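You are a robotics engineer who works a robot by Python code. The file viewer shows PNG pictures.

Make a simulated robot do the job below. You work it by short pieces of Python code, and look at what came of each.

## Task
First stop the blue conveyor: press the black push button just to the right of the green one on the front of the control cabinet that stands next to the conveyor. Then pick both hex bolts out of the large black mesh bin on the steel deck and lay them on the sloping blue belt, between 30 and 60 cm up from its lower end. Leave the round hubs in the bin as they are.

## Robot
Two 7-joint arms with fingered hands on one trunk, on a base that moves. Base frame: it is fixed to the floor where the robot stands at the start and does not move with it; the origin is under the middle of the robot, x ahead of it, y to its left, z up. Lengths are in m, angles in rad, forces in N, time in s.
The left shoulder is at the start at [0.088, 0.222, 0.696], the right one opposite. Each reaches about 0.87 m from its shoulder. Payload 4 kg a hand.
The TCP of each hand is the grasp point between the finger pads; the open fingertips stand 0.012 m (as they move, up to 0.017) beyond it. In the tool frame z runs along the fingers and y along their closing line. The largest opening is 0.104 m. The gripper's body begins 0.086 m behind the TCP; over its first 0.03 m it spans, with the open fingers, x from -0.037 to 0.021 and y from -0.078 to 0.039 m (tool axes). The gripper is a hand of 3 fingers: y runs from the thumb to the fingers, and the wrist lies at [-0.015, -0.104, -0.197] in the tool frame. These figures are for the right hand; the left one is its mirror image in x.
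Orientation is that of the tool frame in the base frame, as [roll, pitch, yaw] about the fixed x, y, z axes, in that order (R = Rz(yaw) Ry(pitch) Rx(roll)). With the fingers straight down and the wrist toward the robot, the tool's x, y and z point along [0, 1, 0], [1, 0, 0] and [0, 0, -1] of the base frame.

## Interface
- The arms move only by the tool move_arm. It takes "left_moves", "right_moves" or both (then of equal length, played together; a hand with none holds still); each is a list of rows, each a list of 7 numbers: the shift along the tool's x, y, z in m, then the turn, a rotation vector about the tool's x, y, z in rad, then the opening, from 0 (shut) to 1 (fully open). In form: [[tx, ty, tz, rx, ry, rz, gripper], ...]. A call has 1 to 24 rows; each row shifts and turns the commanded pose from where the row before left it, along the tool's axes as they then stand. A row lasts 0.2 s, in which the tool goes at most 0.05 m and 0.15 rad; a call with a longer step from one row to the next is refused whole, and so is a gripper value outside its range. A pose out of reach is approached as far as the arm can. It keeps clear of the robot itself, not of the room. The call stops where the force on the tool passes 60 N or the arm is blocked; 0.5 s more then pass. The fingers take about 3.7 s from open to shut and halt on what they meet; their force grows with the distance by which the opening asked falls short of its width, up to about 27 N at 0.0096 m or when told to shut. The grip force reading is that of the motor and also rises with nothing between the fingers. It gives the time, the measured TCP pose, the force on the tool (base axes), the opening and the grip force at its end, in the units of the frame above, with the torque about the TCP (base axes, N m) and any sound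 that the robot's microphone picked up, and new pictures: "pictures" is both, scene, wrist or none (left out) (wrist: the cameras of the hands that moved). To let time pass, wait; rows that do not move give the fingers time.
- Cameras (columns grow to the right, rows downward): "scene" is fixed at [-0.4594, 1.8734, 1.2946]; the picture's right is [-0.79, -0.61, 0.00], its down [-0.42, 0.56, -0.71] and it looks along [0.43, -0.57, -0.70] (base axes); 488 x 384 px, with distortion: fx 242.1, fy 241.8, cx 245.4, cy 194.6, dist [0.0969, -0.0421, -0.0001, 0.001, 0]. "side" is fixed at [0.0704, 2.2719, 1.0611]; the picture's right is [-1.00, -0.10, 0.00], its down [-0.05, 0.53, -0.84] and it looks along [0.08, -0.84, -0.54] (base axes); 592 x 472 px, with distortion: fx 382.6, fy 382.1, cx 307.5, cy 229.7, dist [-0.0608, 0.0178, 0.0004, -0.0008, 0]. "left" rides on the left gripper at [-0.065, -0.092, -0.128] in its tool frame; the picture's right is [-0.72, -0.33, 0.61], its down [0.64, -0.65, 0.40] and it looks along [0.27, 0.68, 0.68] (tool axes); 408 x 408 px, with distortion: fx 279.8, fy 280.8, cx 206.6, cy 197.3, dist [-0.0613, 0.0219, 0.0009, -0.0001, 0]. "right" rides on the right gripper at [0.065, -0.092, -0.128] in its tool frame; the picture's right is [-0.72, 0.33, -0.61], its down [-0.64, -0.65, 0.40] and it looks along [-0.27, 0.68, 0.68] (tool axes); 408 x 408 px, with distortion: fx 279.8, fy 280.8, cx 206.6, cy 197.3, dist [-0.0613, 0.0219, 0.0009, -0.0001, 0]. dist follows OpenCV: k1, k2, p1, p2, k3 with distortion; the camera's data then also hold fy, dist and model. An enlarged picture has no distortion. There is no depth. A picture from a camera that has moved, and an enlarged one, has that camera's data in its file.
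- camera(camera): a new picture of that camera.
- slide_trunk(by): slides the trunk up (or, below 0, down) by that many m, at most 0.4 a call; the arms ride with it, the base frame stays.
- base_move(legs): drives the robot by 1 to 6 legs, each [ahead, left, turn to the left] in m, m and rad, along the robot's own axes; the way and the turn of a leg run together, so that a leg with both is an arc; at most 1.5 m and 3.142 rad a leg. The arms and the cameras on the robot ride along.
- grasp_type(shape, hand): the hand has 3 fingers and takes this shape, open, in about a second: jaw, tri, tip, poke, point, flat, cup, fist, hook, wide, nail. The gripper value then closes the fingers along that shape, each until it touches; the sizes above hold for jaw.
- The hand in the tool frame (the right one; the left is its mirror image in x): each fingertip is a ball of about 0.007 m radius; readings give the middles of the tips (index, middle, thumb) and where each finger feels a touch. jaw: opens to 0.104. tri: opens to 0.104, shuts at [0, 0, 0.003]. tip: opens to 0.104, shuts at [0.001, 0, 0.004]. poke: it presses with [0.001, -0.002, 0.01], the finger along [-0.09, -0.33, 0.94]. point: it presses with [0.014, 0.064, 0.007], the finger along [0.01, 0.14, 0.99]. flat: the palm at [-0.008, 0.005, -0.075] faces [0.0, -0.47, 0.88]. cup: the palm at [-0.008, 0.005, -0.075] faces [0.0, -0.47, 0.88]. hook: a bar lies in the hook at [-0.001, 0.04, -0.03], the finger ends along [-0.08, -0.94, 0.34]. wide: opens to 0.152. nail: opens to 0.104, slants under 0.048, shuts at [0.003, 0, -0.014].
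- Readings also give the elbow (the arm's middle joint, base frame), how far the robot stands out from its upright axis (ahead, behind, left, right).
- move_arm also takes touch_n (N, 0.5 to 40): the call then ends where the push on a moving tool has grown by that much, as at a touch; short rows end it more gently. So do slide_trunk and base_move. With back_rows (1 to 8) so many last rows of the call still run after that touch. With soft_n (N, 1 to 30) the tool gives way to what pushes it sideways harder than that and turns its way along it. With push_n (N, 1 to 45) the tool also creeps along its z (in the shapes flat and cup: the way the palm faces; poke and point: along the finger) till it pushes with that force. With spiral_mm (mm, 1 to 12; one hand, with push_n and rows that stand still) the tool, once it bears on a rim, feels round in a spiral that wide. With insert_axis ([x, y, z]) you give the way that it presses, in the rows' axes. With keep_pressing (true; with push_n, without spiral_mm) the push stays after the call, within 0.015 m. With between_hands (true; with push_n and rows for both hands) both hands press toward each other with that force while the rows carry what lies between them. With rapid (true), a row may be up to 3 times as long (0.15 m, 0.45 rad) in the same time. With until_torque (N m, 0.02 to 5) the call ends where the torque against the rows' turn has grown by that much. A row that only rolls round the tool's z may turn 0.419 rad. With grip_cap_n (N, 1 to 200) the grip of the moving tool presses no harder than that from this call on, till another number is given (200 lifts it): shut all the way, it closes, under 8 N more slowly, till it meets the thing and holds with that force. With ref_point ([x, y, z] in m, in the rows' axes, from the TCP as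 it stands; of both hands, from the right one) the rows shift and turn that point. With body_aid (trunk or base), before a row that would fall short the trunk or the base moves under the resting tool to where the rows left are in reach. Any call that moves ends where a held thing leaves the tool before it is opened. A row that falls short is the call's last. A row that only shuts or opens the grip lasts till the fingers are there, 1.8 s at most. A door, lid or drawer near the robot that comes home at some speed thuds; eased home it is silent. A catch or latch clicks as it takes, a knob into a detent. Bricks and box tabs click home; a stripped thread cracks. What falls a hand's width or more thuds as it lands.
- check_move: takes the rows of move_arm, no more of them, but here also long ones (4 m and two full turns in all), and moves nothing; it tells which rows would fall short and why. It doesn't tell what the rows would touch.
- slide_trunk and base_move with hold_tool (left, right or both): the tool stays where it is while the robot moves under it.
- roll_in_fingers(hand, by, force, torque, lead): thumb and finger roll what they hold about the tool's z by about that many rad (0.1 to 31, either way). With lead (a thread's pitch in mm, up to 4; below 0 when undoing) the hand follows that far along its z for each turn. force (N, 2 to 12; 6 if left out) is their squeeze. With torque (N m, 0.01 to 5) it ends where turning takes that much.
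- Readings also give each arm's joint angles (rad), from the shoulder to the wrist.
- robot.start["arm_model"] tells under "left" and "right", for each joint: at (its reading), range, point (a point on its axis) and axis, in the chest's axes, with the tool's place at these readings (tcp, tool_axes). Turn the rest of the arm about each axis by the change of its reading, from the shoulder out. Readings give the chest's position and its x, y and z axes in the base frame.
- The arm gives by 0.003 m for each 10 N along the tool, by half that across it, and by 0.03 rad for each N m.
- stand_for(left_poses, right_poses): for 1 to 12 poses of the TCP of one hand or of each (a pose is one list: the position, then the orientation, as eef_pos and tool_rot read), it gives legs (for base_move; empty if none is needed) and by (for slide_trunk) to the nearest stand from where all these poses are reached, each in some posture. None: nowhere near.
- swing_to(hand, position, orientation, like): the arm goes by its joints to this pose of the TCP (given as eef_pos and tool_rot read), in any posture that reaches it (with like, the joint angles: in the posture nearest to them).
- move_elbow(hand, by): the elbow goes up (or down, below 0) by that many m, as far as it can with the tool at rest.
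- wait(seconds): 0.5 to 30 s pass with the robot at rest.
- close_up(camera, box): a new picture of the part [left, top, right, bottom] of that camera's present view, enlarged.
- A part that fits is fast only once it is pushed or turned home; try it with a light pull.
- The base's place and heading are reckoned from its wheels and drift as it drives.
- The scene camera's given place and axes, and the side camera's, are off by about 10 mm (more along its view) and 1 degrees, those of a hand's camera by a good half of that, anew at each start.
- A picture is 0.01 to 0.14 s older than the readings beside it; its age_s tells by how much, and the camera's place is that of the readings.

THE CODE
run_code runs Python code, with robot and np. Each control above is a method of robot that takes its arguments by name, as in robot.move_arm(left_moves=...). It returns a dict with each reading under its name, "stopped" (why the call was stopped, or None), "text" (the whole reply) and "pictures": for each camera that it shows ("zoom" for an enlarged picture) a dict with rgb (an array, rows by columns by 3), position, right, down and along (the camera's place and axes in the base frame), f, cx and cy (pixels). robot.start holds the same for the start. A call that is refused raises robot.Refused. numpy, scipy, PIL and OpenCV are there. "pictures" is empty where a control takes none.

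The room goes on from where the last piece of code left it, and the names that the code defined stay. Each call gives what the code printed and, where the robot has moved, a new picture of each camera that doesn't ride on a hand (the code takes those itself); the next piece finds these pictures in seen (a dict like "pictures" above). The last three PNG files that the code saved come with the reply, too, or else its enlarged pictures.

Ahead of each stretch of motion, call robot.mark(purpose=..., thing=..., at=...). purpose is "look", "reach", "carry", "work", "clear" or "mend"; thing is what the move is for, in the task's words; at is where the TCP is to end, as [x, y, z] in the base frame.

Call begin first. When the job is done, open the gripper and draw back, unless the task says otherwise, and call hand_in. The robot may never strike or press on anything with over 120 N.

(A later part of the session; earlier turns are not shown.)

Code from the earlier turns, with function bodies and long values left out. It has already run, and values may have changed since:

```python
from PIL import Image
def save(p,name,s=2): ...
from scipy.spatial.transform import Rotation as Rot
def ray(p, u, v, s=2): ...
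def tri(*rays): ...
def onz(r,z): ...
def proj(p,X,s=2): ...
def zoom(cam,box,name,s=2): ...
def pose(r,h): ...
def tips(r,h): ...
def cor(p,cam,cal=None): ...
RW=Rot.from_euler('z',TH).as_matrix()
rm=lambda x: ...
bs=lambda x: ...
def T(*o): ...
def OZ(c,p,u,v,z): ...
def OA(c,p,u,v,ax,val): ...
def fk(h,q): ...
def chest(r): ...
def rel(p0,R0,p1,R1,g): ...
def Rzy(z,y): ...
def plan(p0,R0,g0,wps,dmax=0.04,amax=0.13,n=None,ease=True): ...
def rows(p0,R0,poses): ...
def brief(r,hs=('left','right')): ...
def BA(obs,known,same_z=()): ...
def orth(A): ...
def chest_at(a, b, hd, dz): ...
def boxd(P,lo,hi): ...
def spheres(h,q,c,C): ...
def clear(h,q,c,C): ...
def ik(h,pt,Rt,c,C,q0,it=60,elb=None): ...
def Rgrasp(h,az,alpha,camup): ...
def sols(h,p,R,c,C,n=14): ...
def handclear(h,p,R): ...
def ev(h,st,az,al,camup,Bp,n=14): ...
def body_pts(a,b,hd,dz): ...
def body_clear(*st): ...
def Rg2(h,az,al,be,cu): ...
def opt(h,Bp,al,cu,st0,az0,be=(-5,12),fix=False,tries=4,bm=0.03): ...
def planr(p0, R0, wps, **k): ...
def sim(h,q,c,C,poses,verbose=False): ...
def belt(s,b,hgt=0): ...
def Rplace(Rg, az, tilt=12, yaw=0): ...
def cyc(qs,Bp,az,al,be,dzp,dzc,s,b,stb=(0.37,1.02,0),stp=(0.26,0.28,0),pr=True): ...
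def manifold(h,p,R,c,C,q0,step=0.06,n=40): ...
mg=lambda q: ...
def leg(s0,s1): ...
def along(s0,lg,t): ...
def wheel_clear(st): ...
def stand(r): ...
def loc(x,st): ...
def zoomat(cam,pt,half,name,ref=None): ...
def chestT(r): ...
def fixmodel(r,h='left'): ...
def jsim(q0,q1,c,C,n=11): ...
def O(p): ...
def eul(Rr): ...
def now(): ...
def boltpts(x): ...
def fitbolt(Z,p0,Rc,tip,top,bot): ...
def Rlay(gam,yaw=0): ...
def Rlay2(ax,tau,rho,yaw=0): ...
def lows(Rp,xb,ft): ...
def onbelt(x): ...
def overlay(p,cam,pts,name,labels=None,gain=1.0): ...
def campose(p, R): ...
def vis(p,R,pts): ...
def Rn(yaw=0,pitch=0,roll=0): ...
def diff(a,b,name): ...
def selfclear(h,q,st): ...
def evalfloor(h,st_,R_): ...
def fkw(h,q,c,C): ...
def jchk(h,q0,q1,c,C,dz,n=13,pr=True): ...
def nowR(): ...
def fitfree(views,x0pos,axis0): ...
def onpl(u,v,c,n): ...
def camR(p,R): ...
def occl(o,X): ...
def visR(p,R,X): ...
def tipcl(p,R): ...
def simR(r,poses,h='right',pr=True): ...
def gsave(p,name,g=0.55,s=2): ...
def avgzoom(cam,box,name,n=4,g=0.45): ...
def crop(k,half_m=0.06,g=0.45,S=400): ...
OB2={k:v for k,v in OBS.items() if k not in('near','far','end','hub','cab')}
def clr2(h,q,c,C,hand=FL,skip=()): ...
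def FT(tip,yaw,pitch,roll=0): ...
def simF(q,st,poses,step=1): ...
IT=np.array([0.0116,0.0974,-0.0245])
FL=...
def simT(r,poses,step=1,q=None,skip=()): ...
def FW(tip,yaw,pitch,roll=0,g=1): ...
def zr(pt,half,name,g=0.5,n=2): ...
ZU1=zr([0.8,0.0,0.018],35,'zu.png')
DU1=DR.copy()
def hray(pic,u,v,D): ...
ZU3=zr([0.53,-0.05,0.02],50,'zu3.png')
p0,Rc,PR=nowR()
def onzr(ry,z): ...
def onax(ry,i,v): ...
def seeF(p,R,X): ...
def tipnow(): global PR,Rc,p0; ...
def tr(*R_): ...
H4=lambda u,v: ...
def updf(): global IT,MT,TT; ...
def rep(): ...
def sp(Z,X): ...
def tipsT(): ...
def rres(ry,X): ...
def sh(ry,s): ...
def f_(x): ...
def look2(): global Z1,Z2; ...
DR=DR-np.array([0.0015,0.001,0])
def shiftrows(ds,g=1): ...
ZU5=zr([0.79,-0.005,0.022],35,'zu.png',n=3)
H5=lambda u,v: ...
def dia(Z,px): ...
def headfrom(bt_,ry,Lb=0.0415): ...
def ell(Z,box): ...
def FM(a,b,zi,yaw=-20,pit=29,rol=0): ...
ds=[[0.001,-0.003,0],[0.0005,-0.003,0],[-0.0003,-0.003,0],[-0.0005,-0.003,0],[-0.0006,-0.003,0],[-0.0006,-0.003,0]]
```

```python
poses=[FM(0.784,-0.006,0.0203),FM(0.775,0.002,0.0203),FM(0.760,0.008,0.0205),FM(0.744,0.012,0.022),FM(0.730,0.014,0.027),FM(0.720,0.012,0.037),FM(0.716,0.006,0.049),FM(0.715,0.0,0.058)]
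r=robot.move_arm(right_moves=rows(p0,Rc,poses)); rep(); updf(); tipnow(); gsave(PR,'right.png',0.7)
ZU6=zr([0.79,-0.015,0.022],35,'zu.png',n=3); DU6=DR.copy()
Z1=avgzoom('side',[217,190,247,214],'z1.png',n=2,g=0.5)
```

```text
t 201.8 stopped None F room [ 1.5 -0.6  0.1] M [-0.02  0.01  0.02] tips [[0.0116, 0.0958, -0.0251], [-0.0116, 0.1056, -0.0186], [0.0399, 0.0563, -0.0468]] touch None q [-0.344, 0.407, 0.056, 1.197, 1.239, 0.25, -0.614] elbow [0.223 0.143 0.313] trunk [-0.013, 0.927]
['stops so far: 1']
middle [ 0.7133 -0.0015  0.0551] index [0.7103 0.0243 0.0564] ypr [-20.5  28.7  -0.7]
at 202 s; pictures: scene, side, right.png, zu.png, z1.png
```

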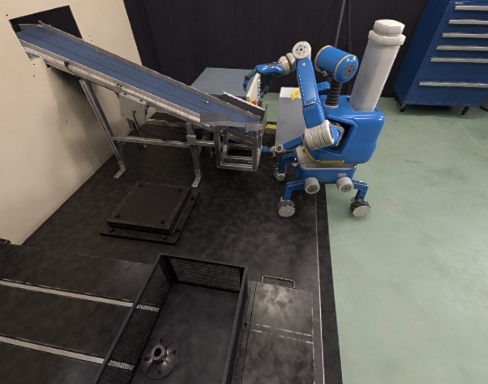

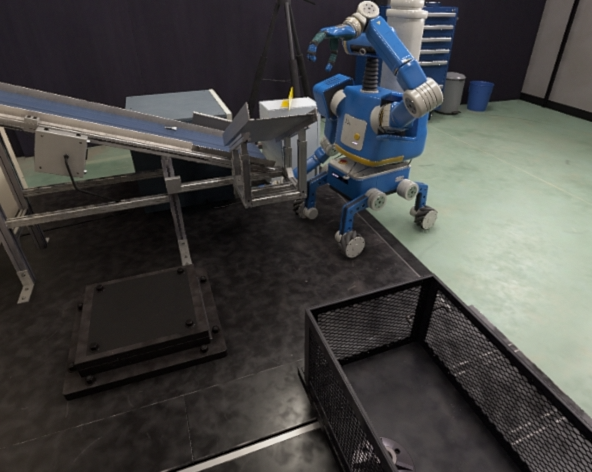

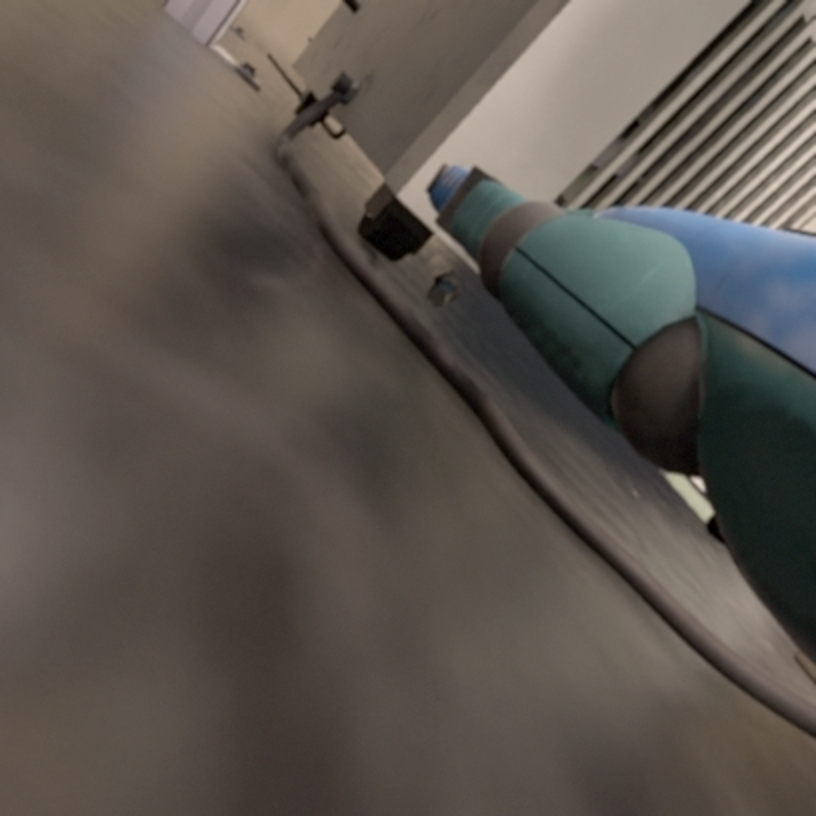

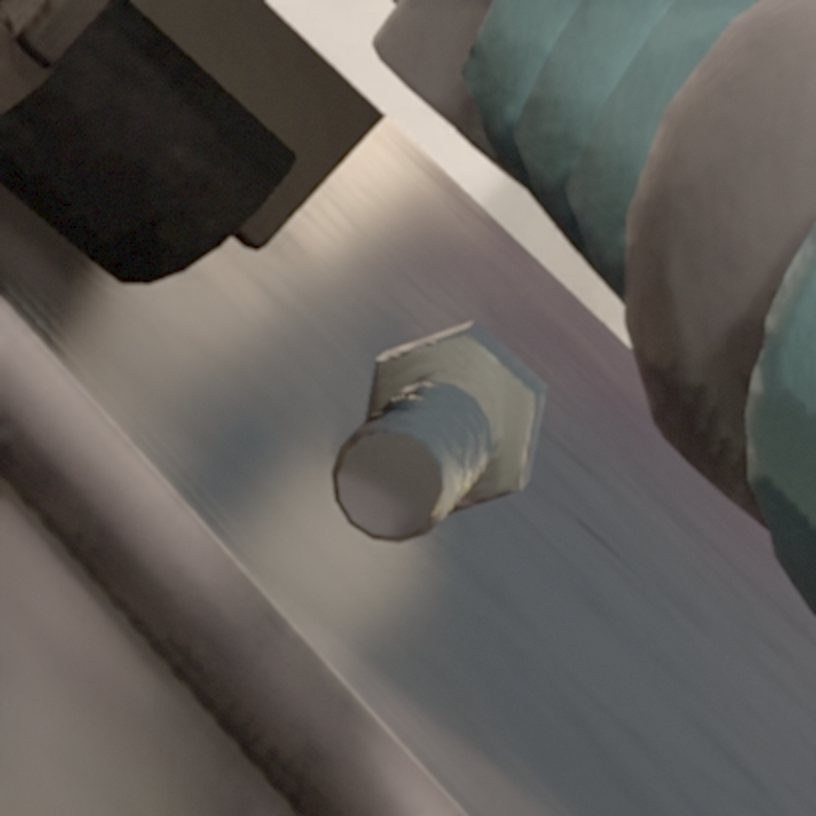

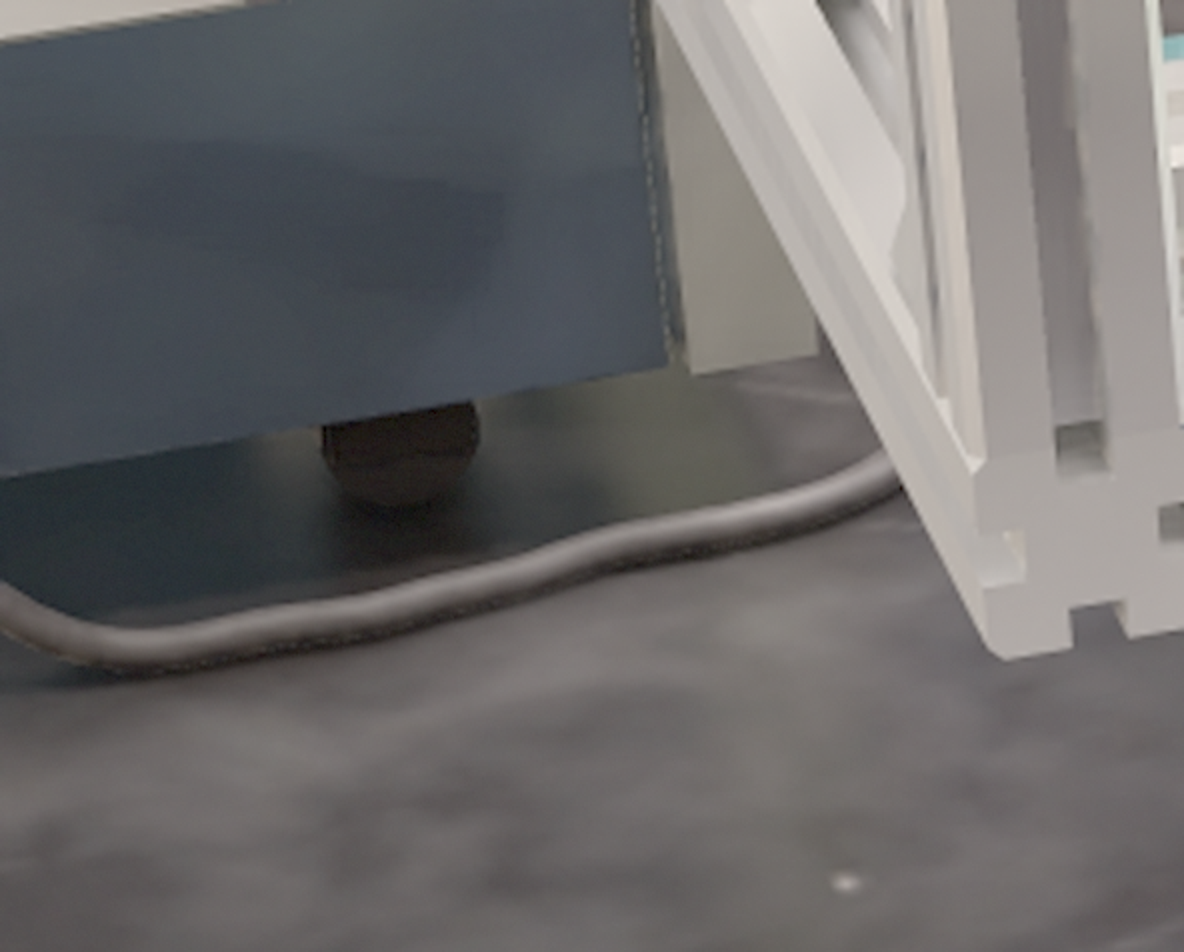

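```python
H6=lambda u,v: hray(ZU6,u,v,DU6)
for nm,(u,v) in dict(forkFL_low=(18,42),forkFR_low=(260,249),forkFR_top=(385,116),innerTopR=(297,158)).items(): print(nm,onax(H6(u,v),0,0.8031).round(4))
for a in (0.788,0.791,0.794,0.797): print('tip',onax(H6(388,486),0,a).round(4),headfrom(onax(H6(388,486),0,a),H6(449,424)))
# size-based depth: end-face diameter and head across corners
def rng_(Z,p1,p2,L):
    d1=ray(Z,*p1)[1]; d2=ray(Z,*p2)[1]; an=np.arccos(d1@d2/np.linalg.norm(d1)/np.linalg.norm(d2)); return L/an
print('head angle5',rng_(ZU5,(405,329),(478,502),1),'dist5',np.linalg.norm(rm(H5(0,0)[0])-[0.8245,-0.0305,0.0208]))
print('head angle6',rng_(ZU6,(377,361),(521,489),1),'cam6',rm(H6(0,0)[0]))
W=Image.new('L',(1200,600)); W.paste(ell(ZU5,(284,354,484,554)),(0,0)); W.paste(ell(ZU6,(304,386,504,586)),(600,0)); W.save('cmp.png')
```

```text
forkFL_low [0.8031 0.0334 0.0221]
forkFR_low [0.8031 0.0022 0.0227]
forkFR_top [0.8031 0.0021 0.0394]
innerTopR [0.8031 0.0058 0.0311]
tip [ 0.788  -0.0167  0.0157] (array([ 0.8232, -0.0384,  0.02  ]), np.float64(-31.7))
tip [ 0.791  -0.0185  0.0153] (array([ 0.8261, -0.0402,  0.0197]), np.float64(-31.7))
tip [ 0.794  -0.0204  0.0149] (array([ 0.8291, -0.042 ,  0.0194]), np.float64(-31.7))
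tip [ 0.797  -0.0222  0.0145] (array([ 0.8321, -0.0438,  0.019 ]), np.float64(-31.7))
head angle5 17.658703905402756 dist5 0.36023793104989615
head angle6 17.190694142244936 cam6 [0.5258 0.1443 0.0525]
at 202 s; pictures: cmp.png
```

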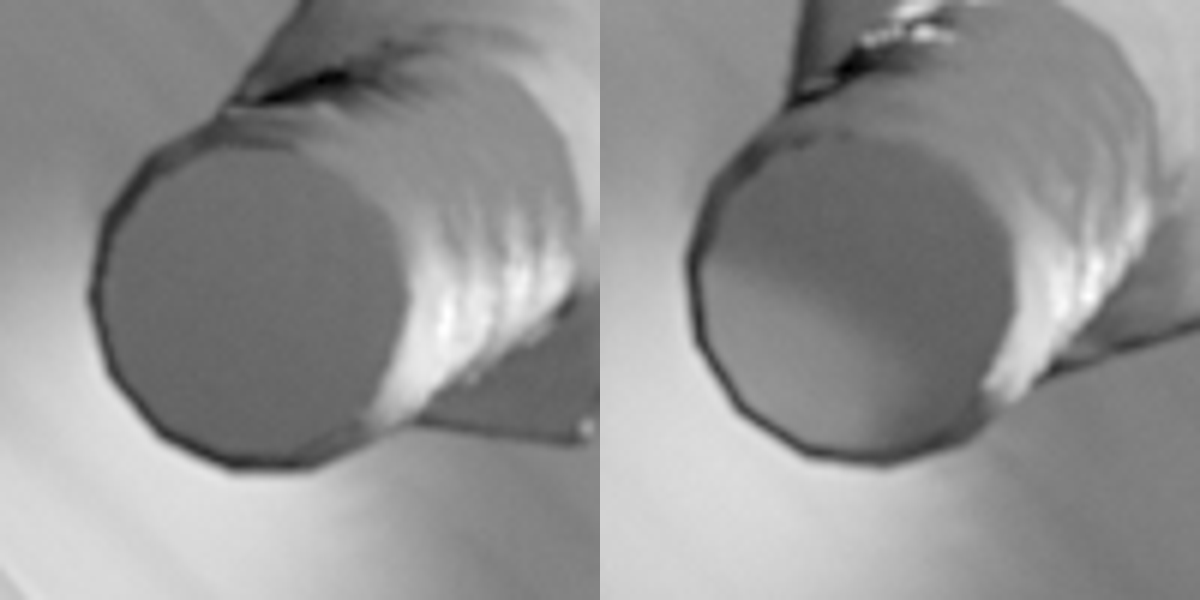

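```python
MT0=np.array([-0.0112,0.106,-0.019])
def FN(a,b,z,yaw=-10,pit=28,rol=6):
    R=Rn(yaw,pit,rol); return (O(np.array([a,b,z])-R@MT0),RW@R,1)
poses=[FN(0.716,0.003,0.050,-17,28.5,1),FN(0.720,0.006,0.040,-13,28,4),FN(0.728,0.008,0.029,-10),FN(0.742,0.007,0.0215),FN(0.758,0.004,0.0188),FN(0.775,0.001,0.0183),FN(0.7915,-0.002,0.0183)]
simT(r,poses+[FN(0.801,-0.0095,0.0183),FN(0.775,-0.02,0.0183),FN(0.72,-0.02,0.04,-18)],skip=('fing','knuck','palm'))
rw=rows(p0,Rc,poses)
r=robot.move_arm(right_moves=rw[:4]); rep(); tipnow()
if r['stopped'] is None:
    r=robot.move_arm(right_moves=rows(p0,Rc,poses[4:]),touch_n=5); rep(); updf(); tipnow(); look2()
```

```text
[0.716 0.003 0.049] [-0.35  0.47 -0.02  1.18  1.2   0.28 -0.53] 0.0 (0.048, 'box', 'flange') (0.087, 'torso', 'upper') el [0.23 0.13 0.32] wr [0.46 0.08 0.11]
[0.72  0.006 0.039] [-0.32  0.51 -0.09  1.12  1.16  0.32 -0.48] 0.0 (0.041, 'box', 'wrist') (0.095, 'torso', 'upper') el [0.24 0.12 0.33] wr [0.46 0.08 0.1 ]
[0.728 0.008 0.028] [-0.26  0.56 -0.18  1.03  1.11  0.37 -0.4 ] 0.0 (0.034, 'box', 'wrist') (0.102, 'torso', 'upper') el [0.26 0.11 0.33] wr [0.47 0.07 0.09]
[0.742 0.007 0.021] [-0.2   0.56 -0.22  0.94  1.09  0.4  -0.35] 0.0 (0.033, 'box', 'wrist') (0.103, 'torso', 'upper') el [0.28 0.12 0.33] wr [0.48 0.07 0.08]
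[0.758 0.004 0.018] [-0.14  0.57 -0.26  0.86  1.08  0.41 -0.3 ] 0.0 (0.029, 'box', 'wrist') (0.105, 'torso', 'upper') el [0.3  0.12 0.33] wr [0.5  0.07 0.08]
[0.775 0.001 0.018] [-0.08  0.58 -0.29  0.79  1.07  0.41 -0.26] 0.0 (0.026, 'box', 'wrist') (0.106, 'torso', 'upper') el [0.32 0.12 0.33] wr [0.51 0.06 0.08]
[ 0.791 -0.002  0.018] [-0.01  0.58 -0.32  0.72  1.05  0.42 -0.21] 0.0 (0.023, 'box', 'wrist') (0.106, 'torso', 'upper') el [0.34 0.12 0.33] wr [0.53 0.06 0.08]
[ 0.801 -0.01   0.018] [ 0.04  0.6  -0.37  0.64  1.03  0.44 -0.13] 0.0001 (0.016, 'box', 'wrist') (0.107, 'torso', 'upper') el [0.36 0.12 0.33] wr [0.54 0.05 0.08]
[ 0.775 -0.02   0.018] [-0.04  0.62 -0.36  0.71  1.04  0.45 -0.13] 0.0 (0.004, 'box', 'wrist') (0.112, 'torso', 'upper') el [0.33 0.11 0.33] wr [0.51 0.04 0.08]
[ 0.72  -0.02   0.039] [-0.3   0.43  0.05  1.11  1.25  0.29 -0.68] 0.0 (0.039, 'box', 'flange') (0.08, 'torso', 'upper') el [0.24 0.14 0.32] wr [0.47 0.08 0.1 ]
t 203.0 stopped None F room [0.4 0.7 1.6] M [0.02 0.04 0.02] tips [[0.0116, 0.0958, -0.0251], [-0.0116, 0.1056, -0.0186], [0.0399, 0.0563, -0.0468]] touch [None, None, [0.0269, 0.004, -0.0639]] q [-0.175, 0.562, -0.241, 0.892, 1.072, 0.407, -0.312] elbow [0.293 0.116 0.323] trunk [-0.013, 0.927]
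['stops so far: 1']
middle [0.741  0.0035 0.0208] index [0.7348 0.0287 0.0198] ypr [-10.  28.   6.]
t 205.2 stopped stopped in row 3 (right hand): the force on the tool changed by as much as was asked; the commanded pose now lies on the row's line, as far along as the tool got F room [ 0.4 -1.1  3.5] M [0.21 0.05 0.04] tips [[0.0116, 0.0958, -0.0251], [-0.0116, 0.1056, -0.0186], [0.0394, 0.0557, -0.0469]] touch [None, None, [0.0279, 0.0038, -0.0647]] q [-0.063, 0.569, -0.288, 0.763, 1.04, 0.412, -0.234] elbow [0.326 0.124 0.32 ] trunk [-0.013, 0.927]
['stops so far: 1', "stopped in row 3 (right hand): the force on the tool changed by as much as was asked; the commanded pose now lies on the row's line, as far along as the tool got"]
middle [0.7741 0.0003 0.0203] index [0.7678 0.0255 0.0193] ypr [-10.1  28.1   5.6]
pred side [array([655., 413.]), array([597., 358.]), array([890., 474.])] scene [array([428., 377.]), array([422., 323.]), array([540., 472.])]
at 205 s; pictures: scene, side, z1.png, z2.png
```

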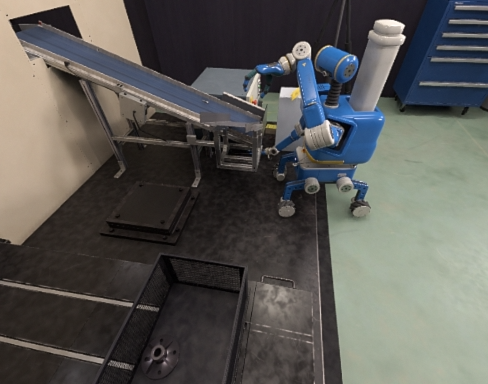

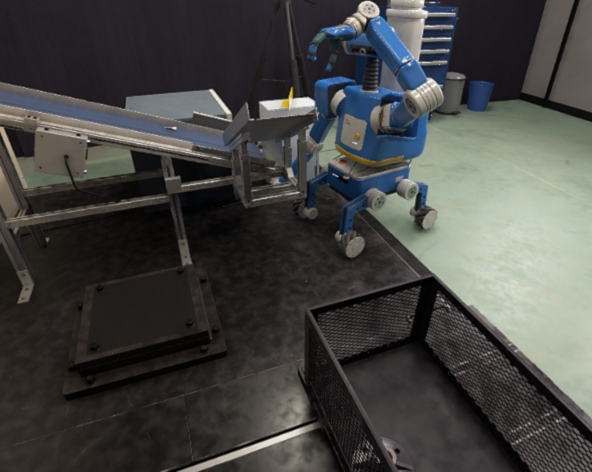

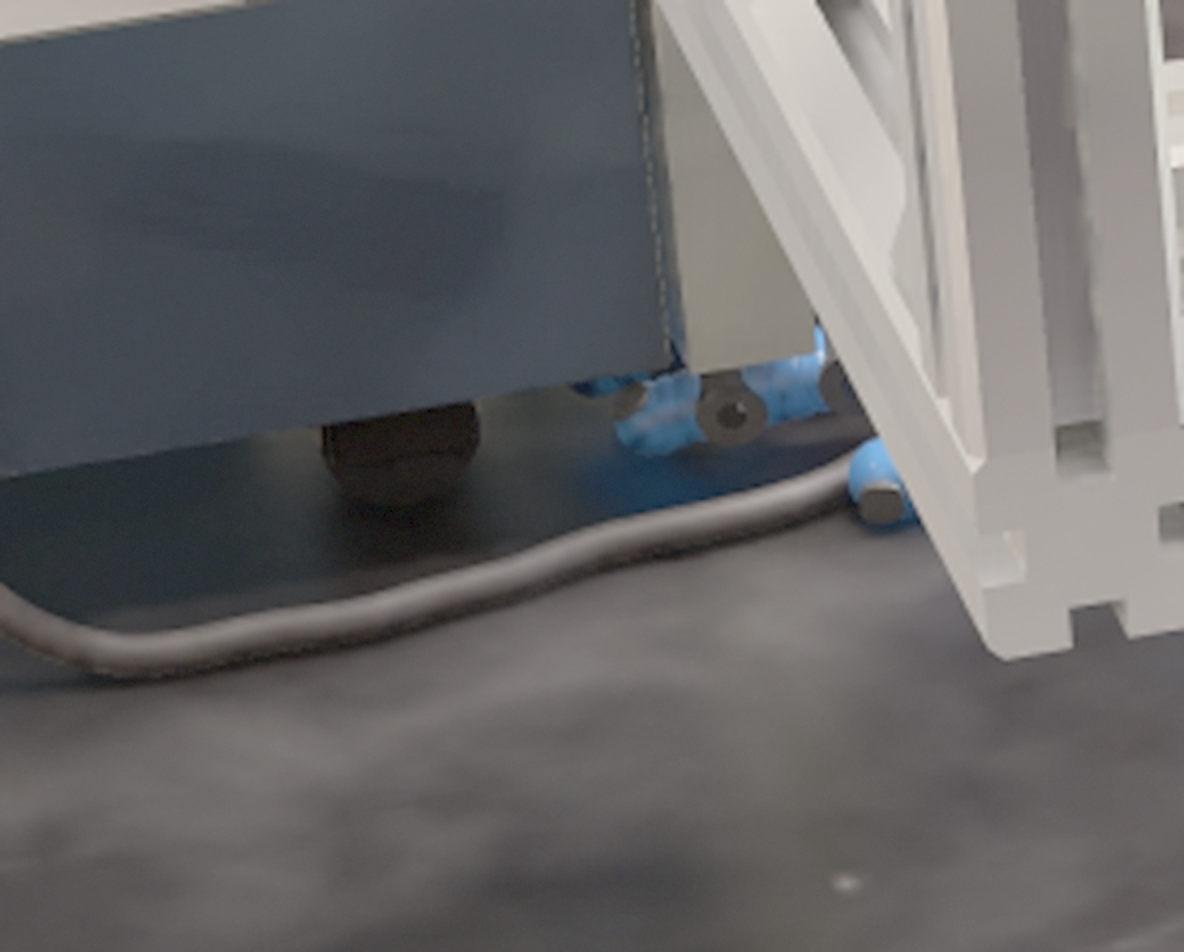

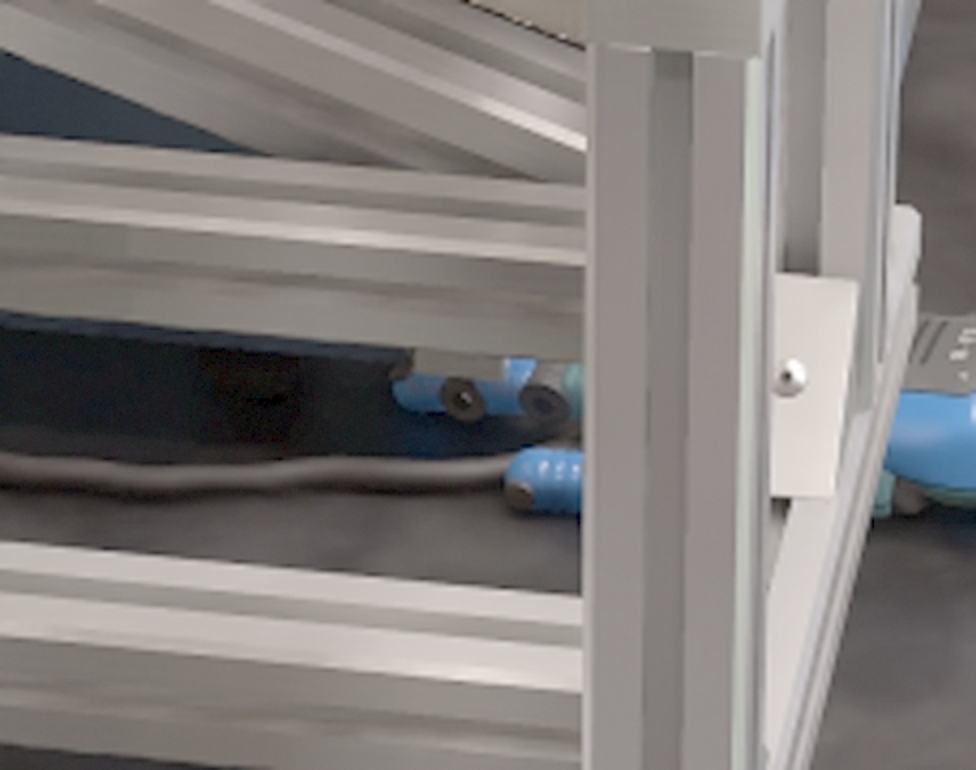

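```python
def FN(a,b,z,yaw=-10,pit=28,rol=-6):
    R=Rn(yaw,pit,rol); return (O(np.array([a,b,z])-R@MT0),RW@R,1)
KP=dict(idx=IT,thMCP=[0.023,0.002,-0.065],thTip=[0.04,0.052,-0.0395],thBase=[0.018,-0.031,-0.0845],heel=[-0.008,-0.052,-0.1006],palmR=[-0.02,0.005,-0.076],mTop=[-0.01,0.0676,-0.0664],mTop2=[-0.01,0.058,-0.0725],iTop=[0.0116,0.060,-0.0675],iPIP=[0.0114,0.0752,-0.058])
def hts(z,pit,rol):
    R=Rn(0,pit,rol); return {k:round(float(z+(R@(np.array(v)-MT0))[2]),4) for k,v in KP.items()}
for a in [(0.0203,28.1,5.6),(0.0183,28,-6),(0.018,28,-5),(0.018,28.5,-7)]: print(a,hts(*a))
poses=[FN(0.775,0.0,0.0198,rol=0),FN(0.779,0.0,0.0188,rol=-6),FN(0.785,-0.0005,0.0183),FN(0.7905,-0.0012,0.0183)]
r=robot.move_arm(right_moves=rows(p0,Rc,poses)); rep(); updf(); tipnow(); look2()
```

```text
(0.0203, 28.1, 5.6) {'idx': 0.0189, 'thMCP': 0.0088, 'thTip': 0.0085, 'thBase': 0.0108, 'heel': 0.0172, 'palmR': 0.0235, 'mTop': 0.0437, 'mTop2': 0.0446, 'iTop': 0.0392, 'iPIP': 0.0381}
(0.0183, 28, -6) {'idx': 0.021, 'thMCP': 0.013, 'thTip': 0.0157, 'thBase': 0.0142, 'heel': 0.0161, 'palmR': 0.0201, 'mTop': 0.042, 'mTop2': 0.0429, 'iTop': 0.0414, 'iPIP': 0.0402}
(0.018, 28, -5) {'idx': 0.0203, 'thMCP': 0.0123, 'thTip': 0.0146, 'thBase': 0.0135, 'heel': 0.0158, 'palmR': 0.02, 'mTop': 0.0418, 'mTop2': 0.0426, 'iTop': 0.0408, 'iPIP': 0.0396}
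(0.018, 28.5, -7) {'idx': 0.0209, 'thMCP': 0.0122, 'thTip': 0.0156, 'thBase': 0.0129, 'heel': 0.0141, 'palmR': 0.0186, 'mTop': 0.0412, 'mTop2': 0.0419, 'iTop': 0.0408, 'iPIP': 0.0397}
t 206.6 stopped None F room [-2.4 -0.1  1. ] M [-0.   -0.23  0.1 ] tips [[0.0116, 0.0958, -0.0251], [-0.0092, 0.1063, -0.0197], [0.0405, 0.0565, -0.0472]] touch None q [0.108, 0.649, -0.668, 0.476, 0.867, 0.588, 0.391] elbow [0.376 0.118 0.335] trunk [-0.013, 0.927]
['stops so far: 1']
middle [0.7899 0.002  0.0159] index [0.7807 0.024  0.0174] ypr [-9.7 28.1 -5.4]
pred side [array([590., 429.]), array([522., 394.]), array([832., 456.])] scene [array([384., 376.]), array([366., 334.]), array([507., 449.])]
at 207 s; pictures: scene, side, z1.png, z2.png
```

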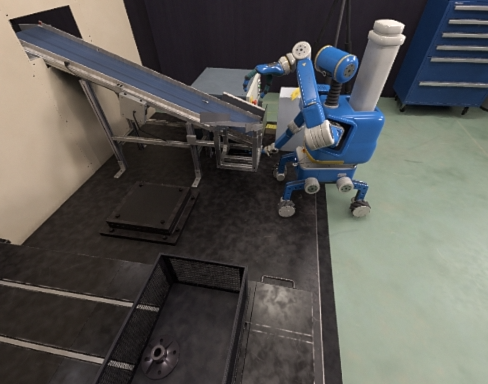

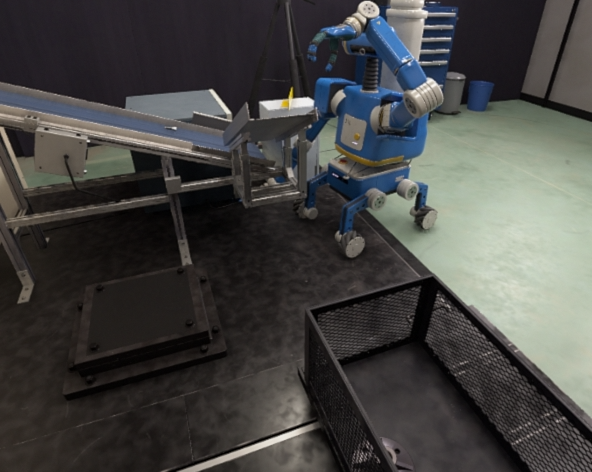

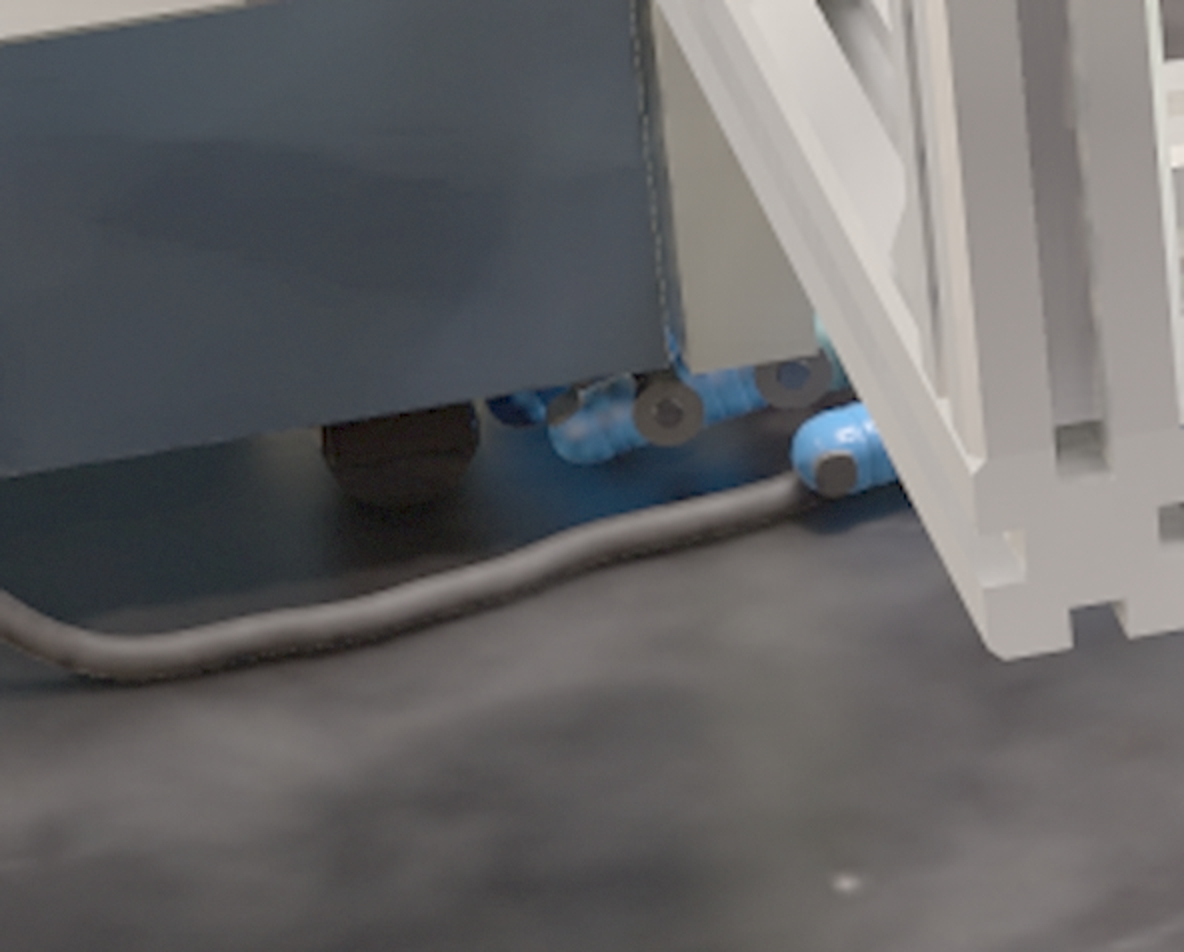

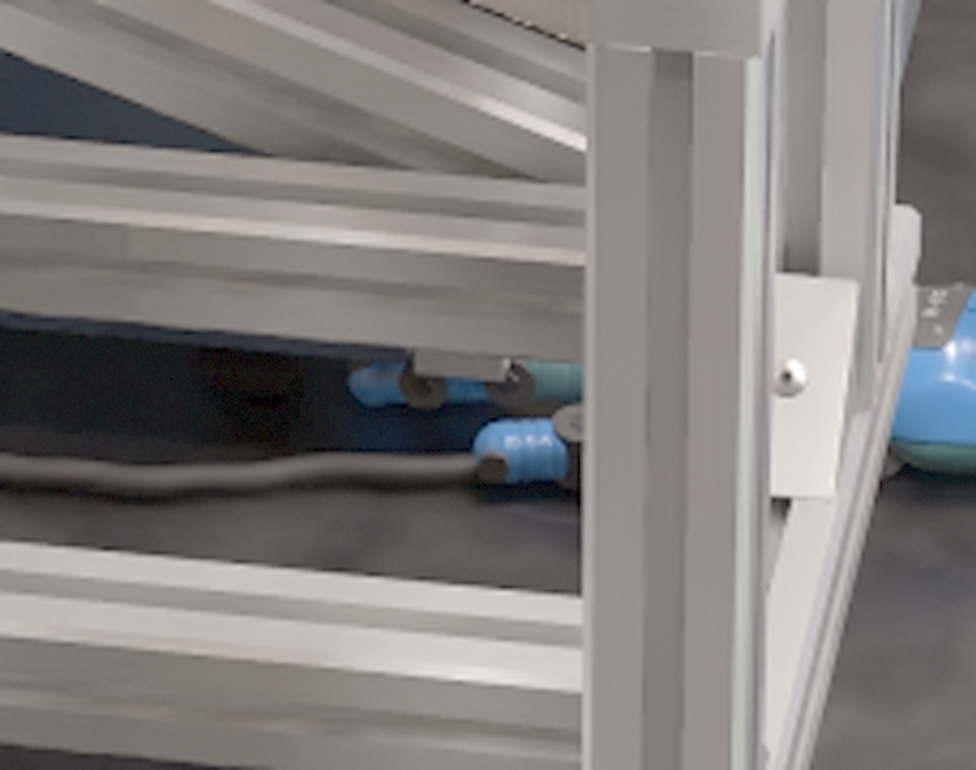

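```python
OB2['box']=([0.21,-0.25,0],[0.522,-0.048,0.5])
c,C=chestT(r); print(clr2('right',np.array(r['right_joint angles']),c,C,FL,skip=('fing','knuck','palm')))
ds=[[0.003,-0.0035,0.0008],[0.0022,-0.0034,0.0004],[0.003,-0.003,0],[0.0035,-0.0018,0]]
rw=shiftrows(ds); print(robot.check_move(right_moves=rw)['text'])
r=robot.move_arm(right_moves=rw,touch_n=6); rep(); updf(); tipnow(); look2()
```

```text
((0.004, 'box', 'wrist'), array([[0.2724, 0.3538, 0.5998],
       [0.2871, 0.2854, 0.6002],
       [0.3073, 0.2299, 0.5245],
       [0.3756, 0.1202, 0.3391],
       [0.4119, 0.0729, 0.2505],
       [0.5225, 0.0264, 0.069 ],
       [0.572 , 0.0219, 0.0456]]))
every row is in reach
right fingertips at the last pose, as now bent (base frame): [[0.688, 0.349, 0.02], [0.706, 0.332, 0.017], [0.636, 0.361, 0.024]]
t 207.9 stopped None F room [-2.5  1.2  0.7] M [ 0.   -0.22  0.13] tips [[0.0116, 0.0958, -0.0251], [-0.0092, 0.1063, -0.0197], [0.041, 0.0556, -0.0464]] touch [None, [-0.0086, 0.0622, -0.0688], None] q [0.202, 0.611, -0.745, 0.283, 0.81, 0.646, 0.525] elbow [0.405 0.136 0.335] trunk [-0.013, 0.927]
['stops so far: 1']
middle [ 0.8015 -0.0076  0.0186] index [0.7925 0.0145 0.0201] ypr [-9.7 28.1 -5.2]
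pred side [array([520., 405.]), array([453., 370.]), array([764., 439.])] scene [array([349., 345.]), array([332., 303.]), array([472., 422.])]
at 208 s; pictures: scene, side, z1.png, z2.png
```

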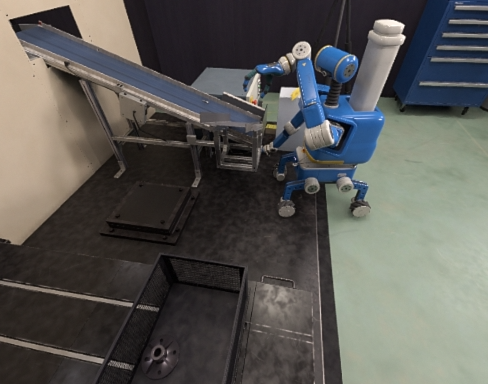

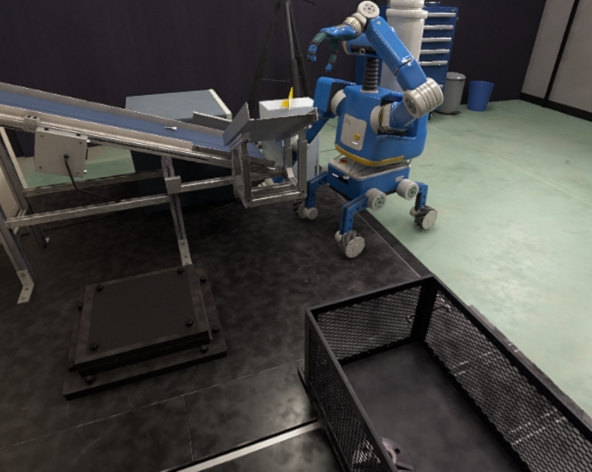

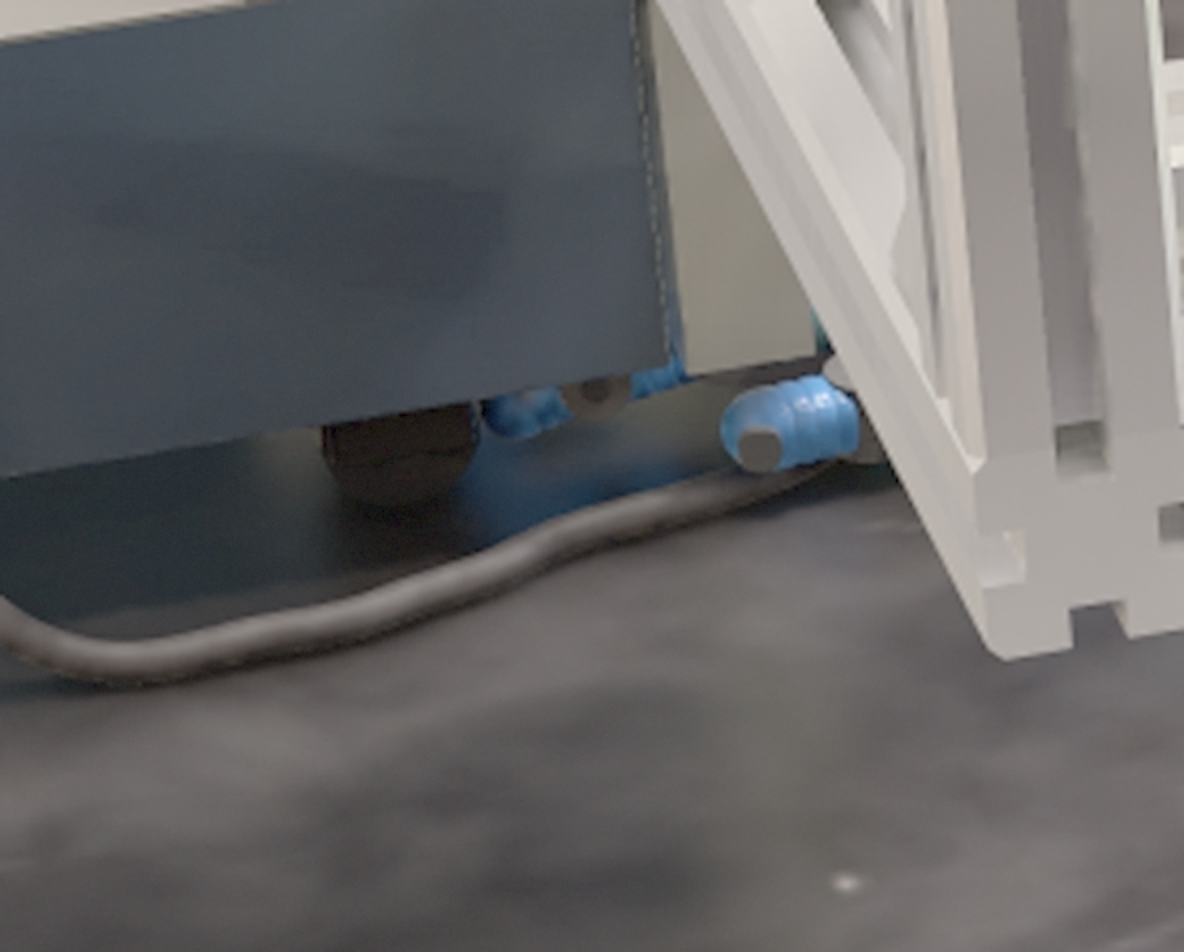

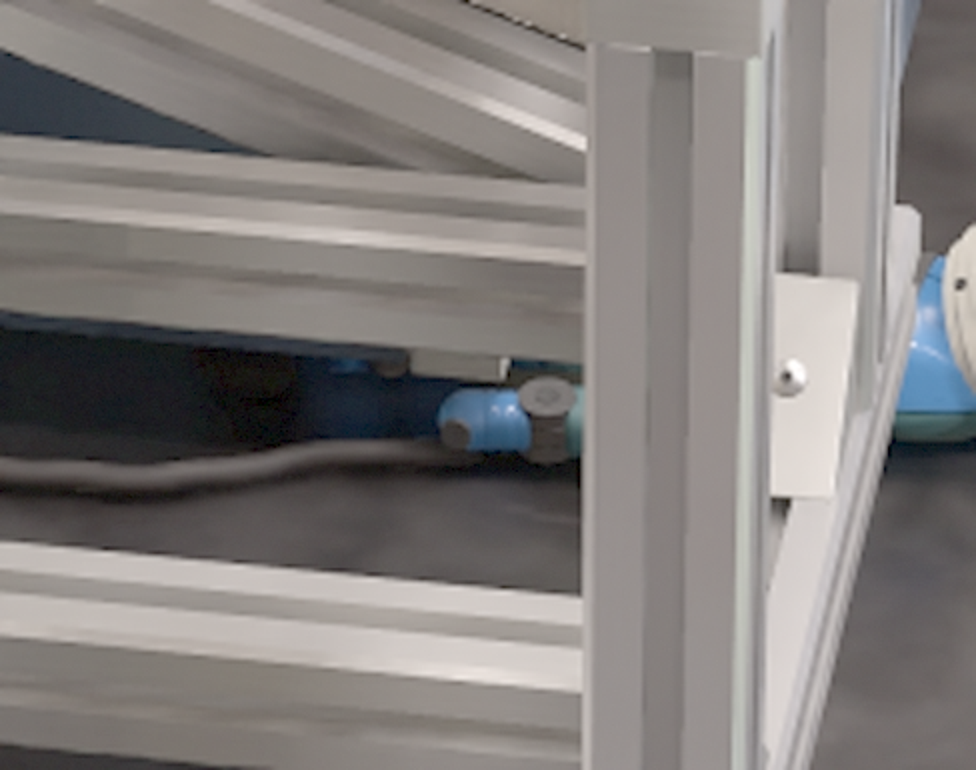

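```python
P162=dict(PR); P162.update({k:ZU1[k] for k in ('position','right','down','along')})
print('grey box corner',tr(hray(P162,513,470,DU1),hray(ZU3,390,660,DR)))
print('along face',onzr(hray(P162,608,812,DU1),0.012))
c,C=chestT(r); q=np.array(r['right_joint angles']); _,_,pts,axs=fk('right',q); print('wrist',c+C@pts[5],'axis',C@axs[5], rm(p0)-DR+RW.T@Rc@np.array([-0.015,-0.104,-0.197]))
Z9=avgzoom('scene',[258,128,298,160],'z9.png',n=1,g=0.7)
```

```text
grey box corner (array([ 0.5197, -0.0371,  0.0153]), [0.0007, 0.0007])
along face [ 0.3448 -0.0387  0.012 ]
wrist [0.5338 0.0165 0.0715] axis [ 0.0991 -0.9162  0.3883] [0.5333 0.0162 0.0749]
at 208 s; pictures: z9.png
```

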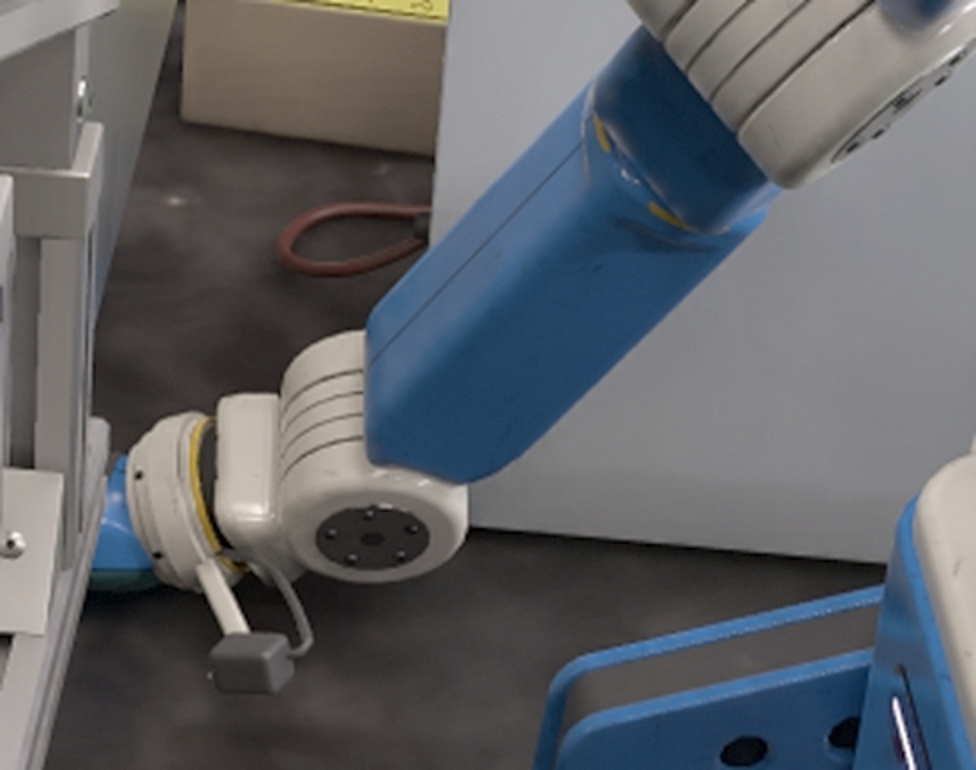

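```python
OB2['box']=([0.21,-0.25,0],[0.521,-0.036,0.5])
def RF_(yaw,pit,rol): return Rot.from_euler('z',yaw,degrees=True).as_matrix()@Rot.from_euler('x',rol,degrees=True).as_matrix()@Rn(0,pit,0)   # rol>0: thumb side up
def FN(a,b,z,yaw=-20,pit=28,rol=6):
    R=RF_(yaw,pit,rol); return (O(np.array([a,b,z])-R@MT0),RW@R,1)
def relp(ds):
    R0=RW.T@Rc; t0=rm(p0)-DR+R0@MT0; out=[]
    for a,b,z,yw in ds:
        R=Rot.from_euler('z',yw,degrees=True).as_matrix()@R0; out.append((O(t0+[a,b,z]-R@MT0),RW@R,1))
    return out
o,dd=ray(cor(Z9,'scene'),372,538); x,e=tri((o,dd),(bs(c+C@pts[5]),bs(C@axs[5]))); print('half length',np.linalg.norm(rm(x)-(c+C@pts[5])),e)
poses=relp([(-0.003,-0.003,-0.0005,-3),(-0.015,-0.007,-0.0005,-5),(-0.033,-0.014,0,-8),(-0.052,-0.016,0.002,-11),(-0.070,-0.014,0.008,-14),(-0.082,-0.012,0.022,-16),(-0.086,-0.010,0.038,-17)])
simT(r,poses,skip=('fing','knuck','palm'))
r=robot.move_arm(right_moves=rows(p0,Rc,poses)); rep(); updf(); tipnow(); gsave(PR,'right.png',0.7)
ZU7=zr([0.79,-0.02,0.022],35,'zu.png',n=3); DU7=DR.copy()
Z1=avgzoom('side',[217,190,247,214],'z1.png',n=2,g=0.5)
```

```text
half length 0.02958406156158608 [0.0003, 0.0003]
[ 0.799 -0.011  0.018] [ 0.1   0.65 -0.61  0.51  0.91  0.55  0.33] 0.0002 (-0.006, 'box', 'wrist') (0.114, 'torso', 'upper') el [0.38 0.12 0.34] wr [0.53 0.03 0.07]
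[ 0.787 -0.015  0.018] [ 0.04  0.65 -0.53  0.6   0.97  0.51  0.23] 0.0 (-0.002, 'box', 'wrist') (0.116, 'torso', 'upper') el [0.36 0.11 0.34] wr [0.52 0.03 0.07]
[ 0.769 -0.022  0.019] [-0.04  0.64 -0.42  0.71  1.03  0.47  0.09] 0.0 (0.005, 'box', 'wrist') (0.115, 'torso', 'upper') el [0.33 0.11 0.34] wr [0.51 0.04 0.07]
[ 0.75  -0.024  0.021] [-0.13  0.6  -0.3   0.83  1.11  0.43 -0.07] 0.0001 (0.018, 'box', 'wrist') (0.11, 'torso', 'upper') el [0.3  0.11 0.33] wr [0.49 0.05 0.08]
[ 0.732 -0.022  0.027] [-0.22  0.54 -0.16  0.96  1.18  0.38 -0.26] 0.0001 (0.035, 'box', 'wrist') (0.1, 'torso', 'upper') el [0.27 0.12 0.33] wr [0.48 0.07 0.08]
[ 0.72  -0.02   0.041] [-0.3   0.47 -0.02  1.1   1.26  0.31 -0.45] 0.0001 (0.045, 'box', 'flange') (0.088, 'torso', 'upper') el [0.24 0.13 0.32] wr [0.47 0.08 0.1 ]
[ 0.716 -0.018  0.057] [-0.34  0.39  0.1   1.21  1.33  0.23 -0.63] 0.0001 (0.049, 'box', 'flange') (0.074, 'torso', 'upper') el [0.22 0.15 0.31] wr [0.47 0.08 0.11]
t 209.8 stopped None F room [0.5 0.4 0.3] M [-0.01 -0.    0.  ] tips [[0.0116, 0.0958, -0.0251], [-0.0117, 0.106, -0.0194], [0.04, 0.0573, -0.047]] touch None q [-0.321, 0.396, 0.098, 1.18, 1.33, 0.223, -0.625] elbow [0.231 0.15  0.313] trunk [-0.013, 0.927]
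['stops so far: 1']
middle [ 0.7166 -0.0234  0.0554] index [0.7156 0.0025 0.0577] ypr [-27.2  27.7  -5.8]
at 210 s; pictures: scene, side, right.png, zu.png, z1.png
```

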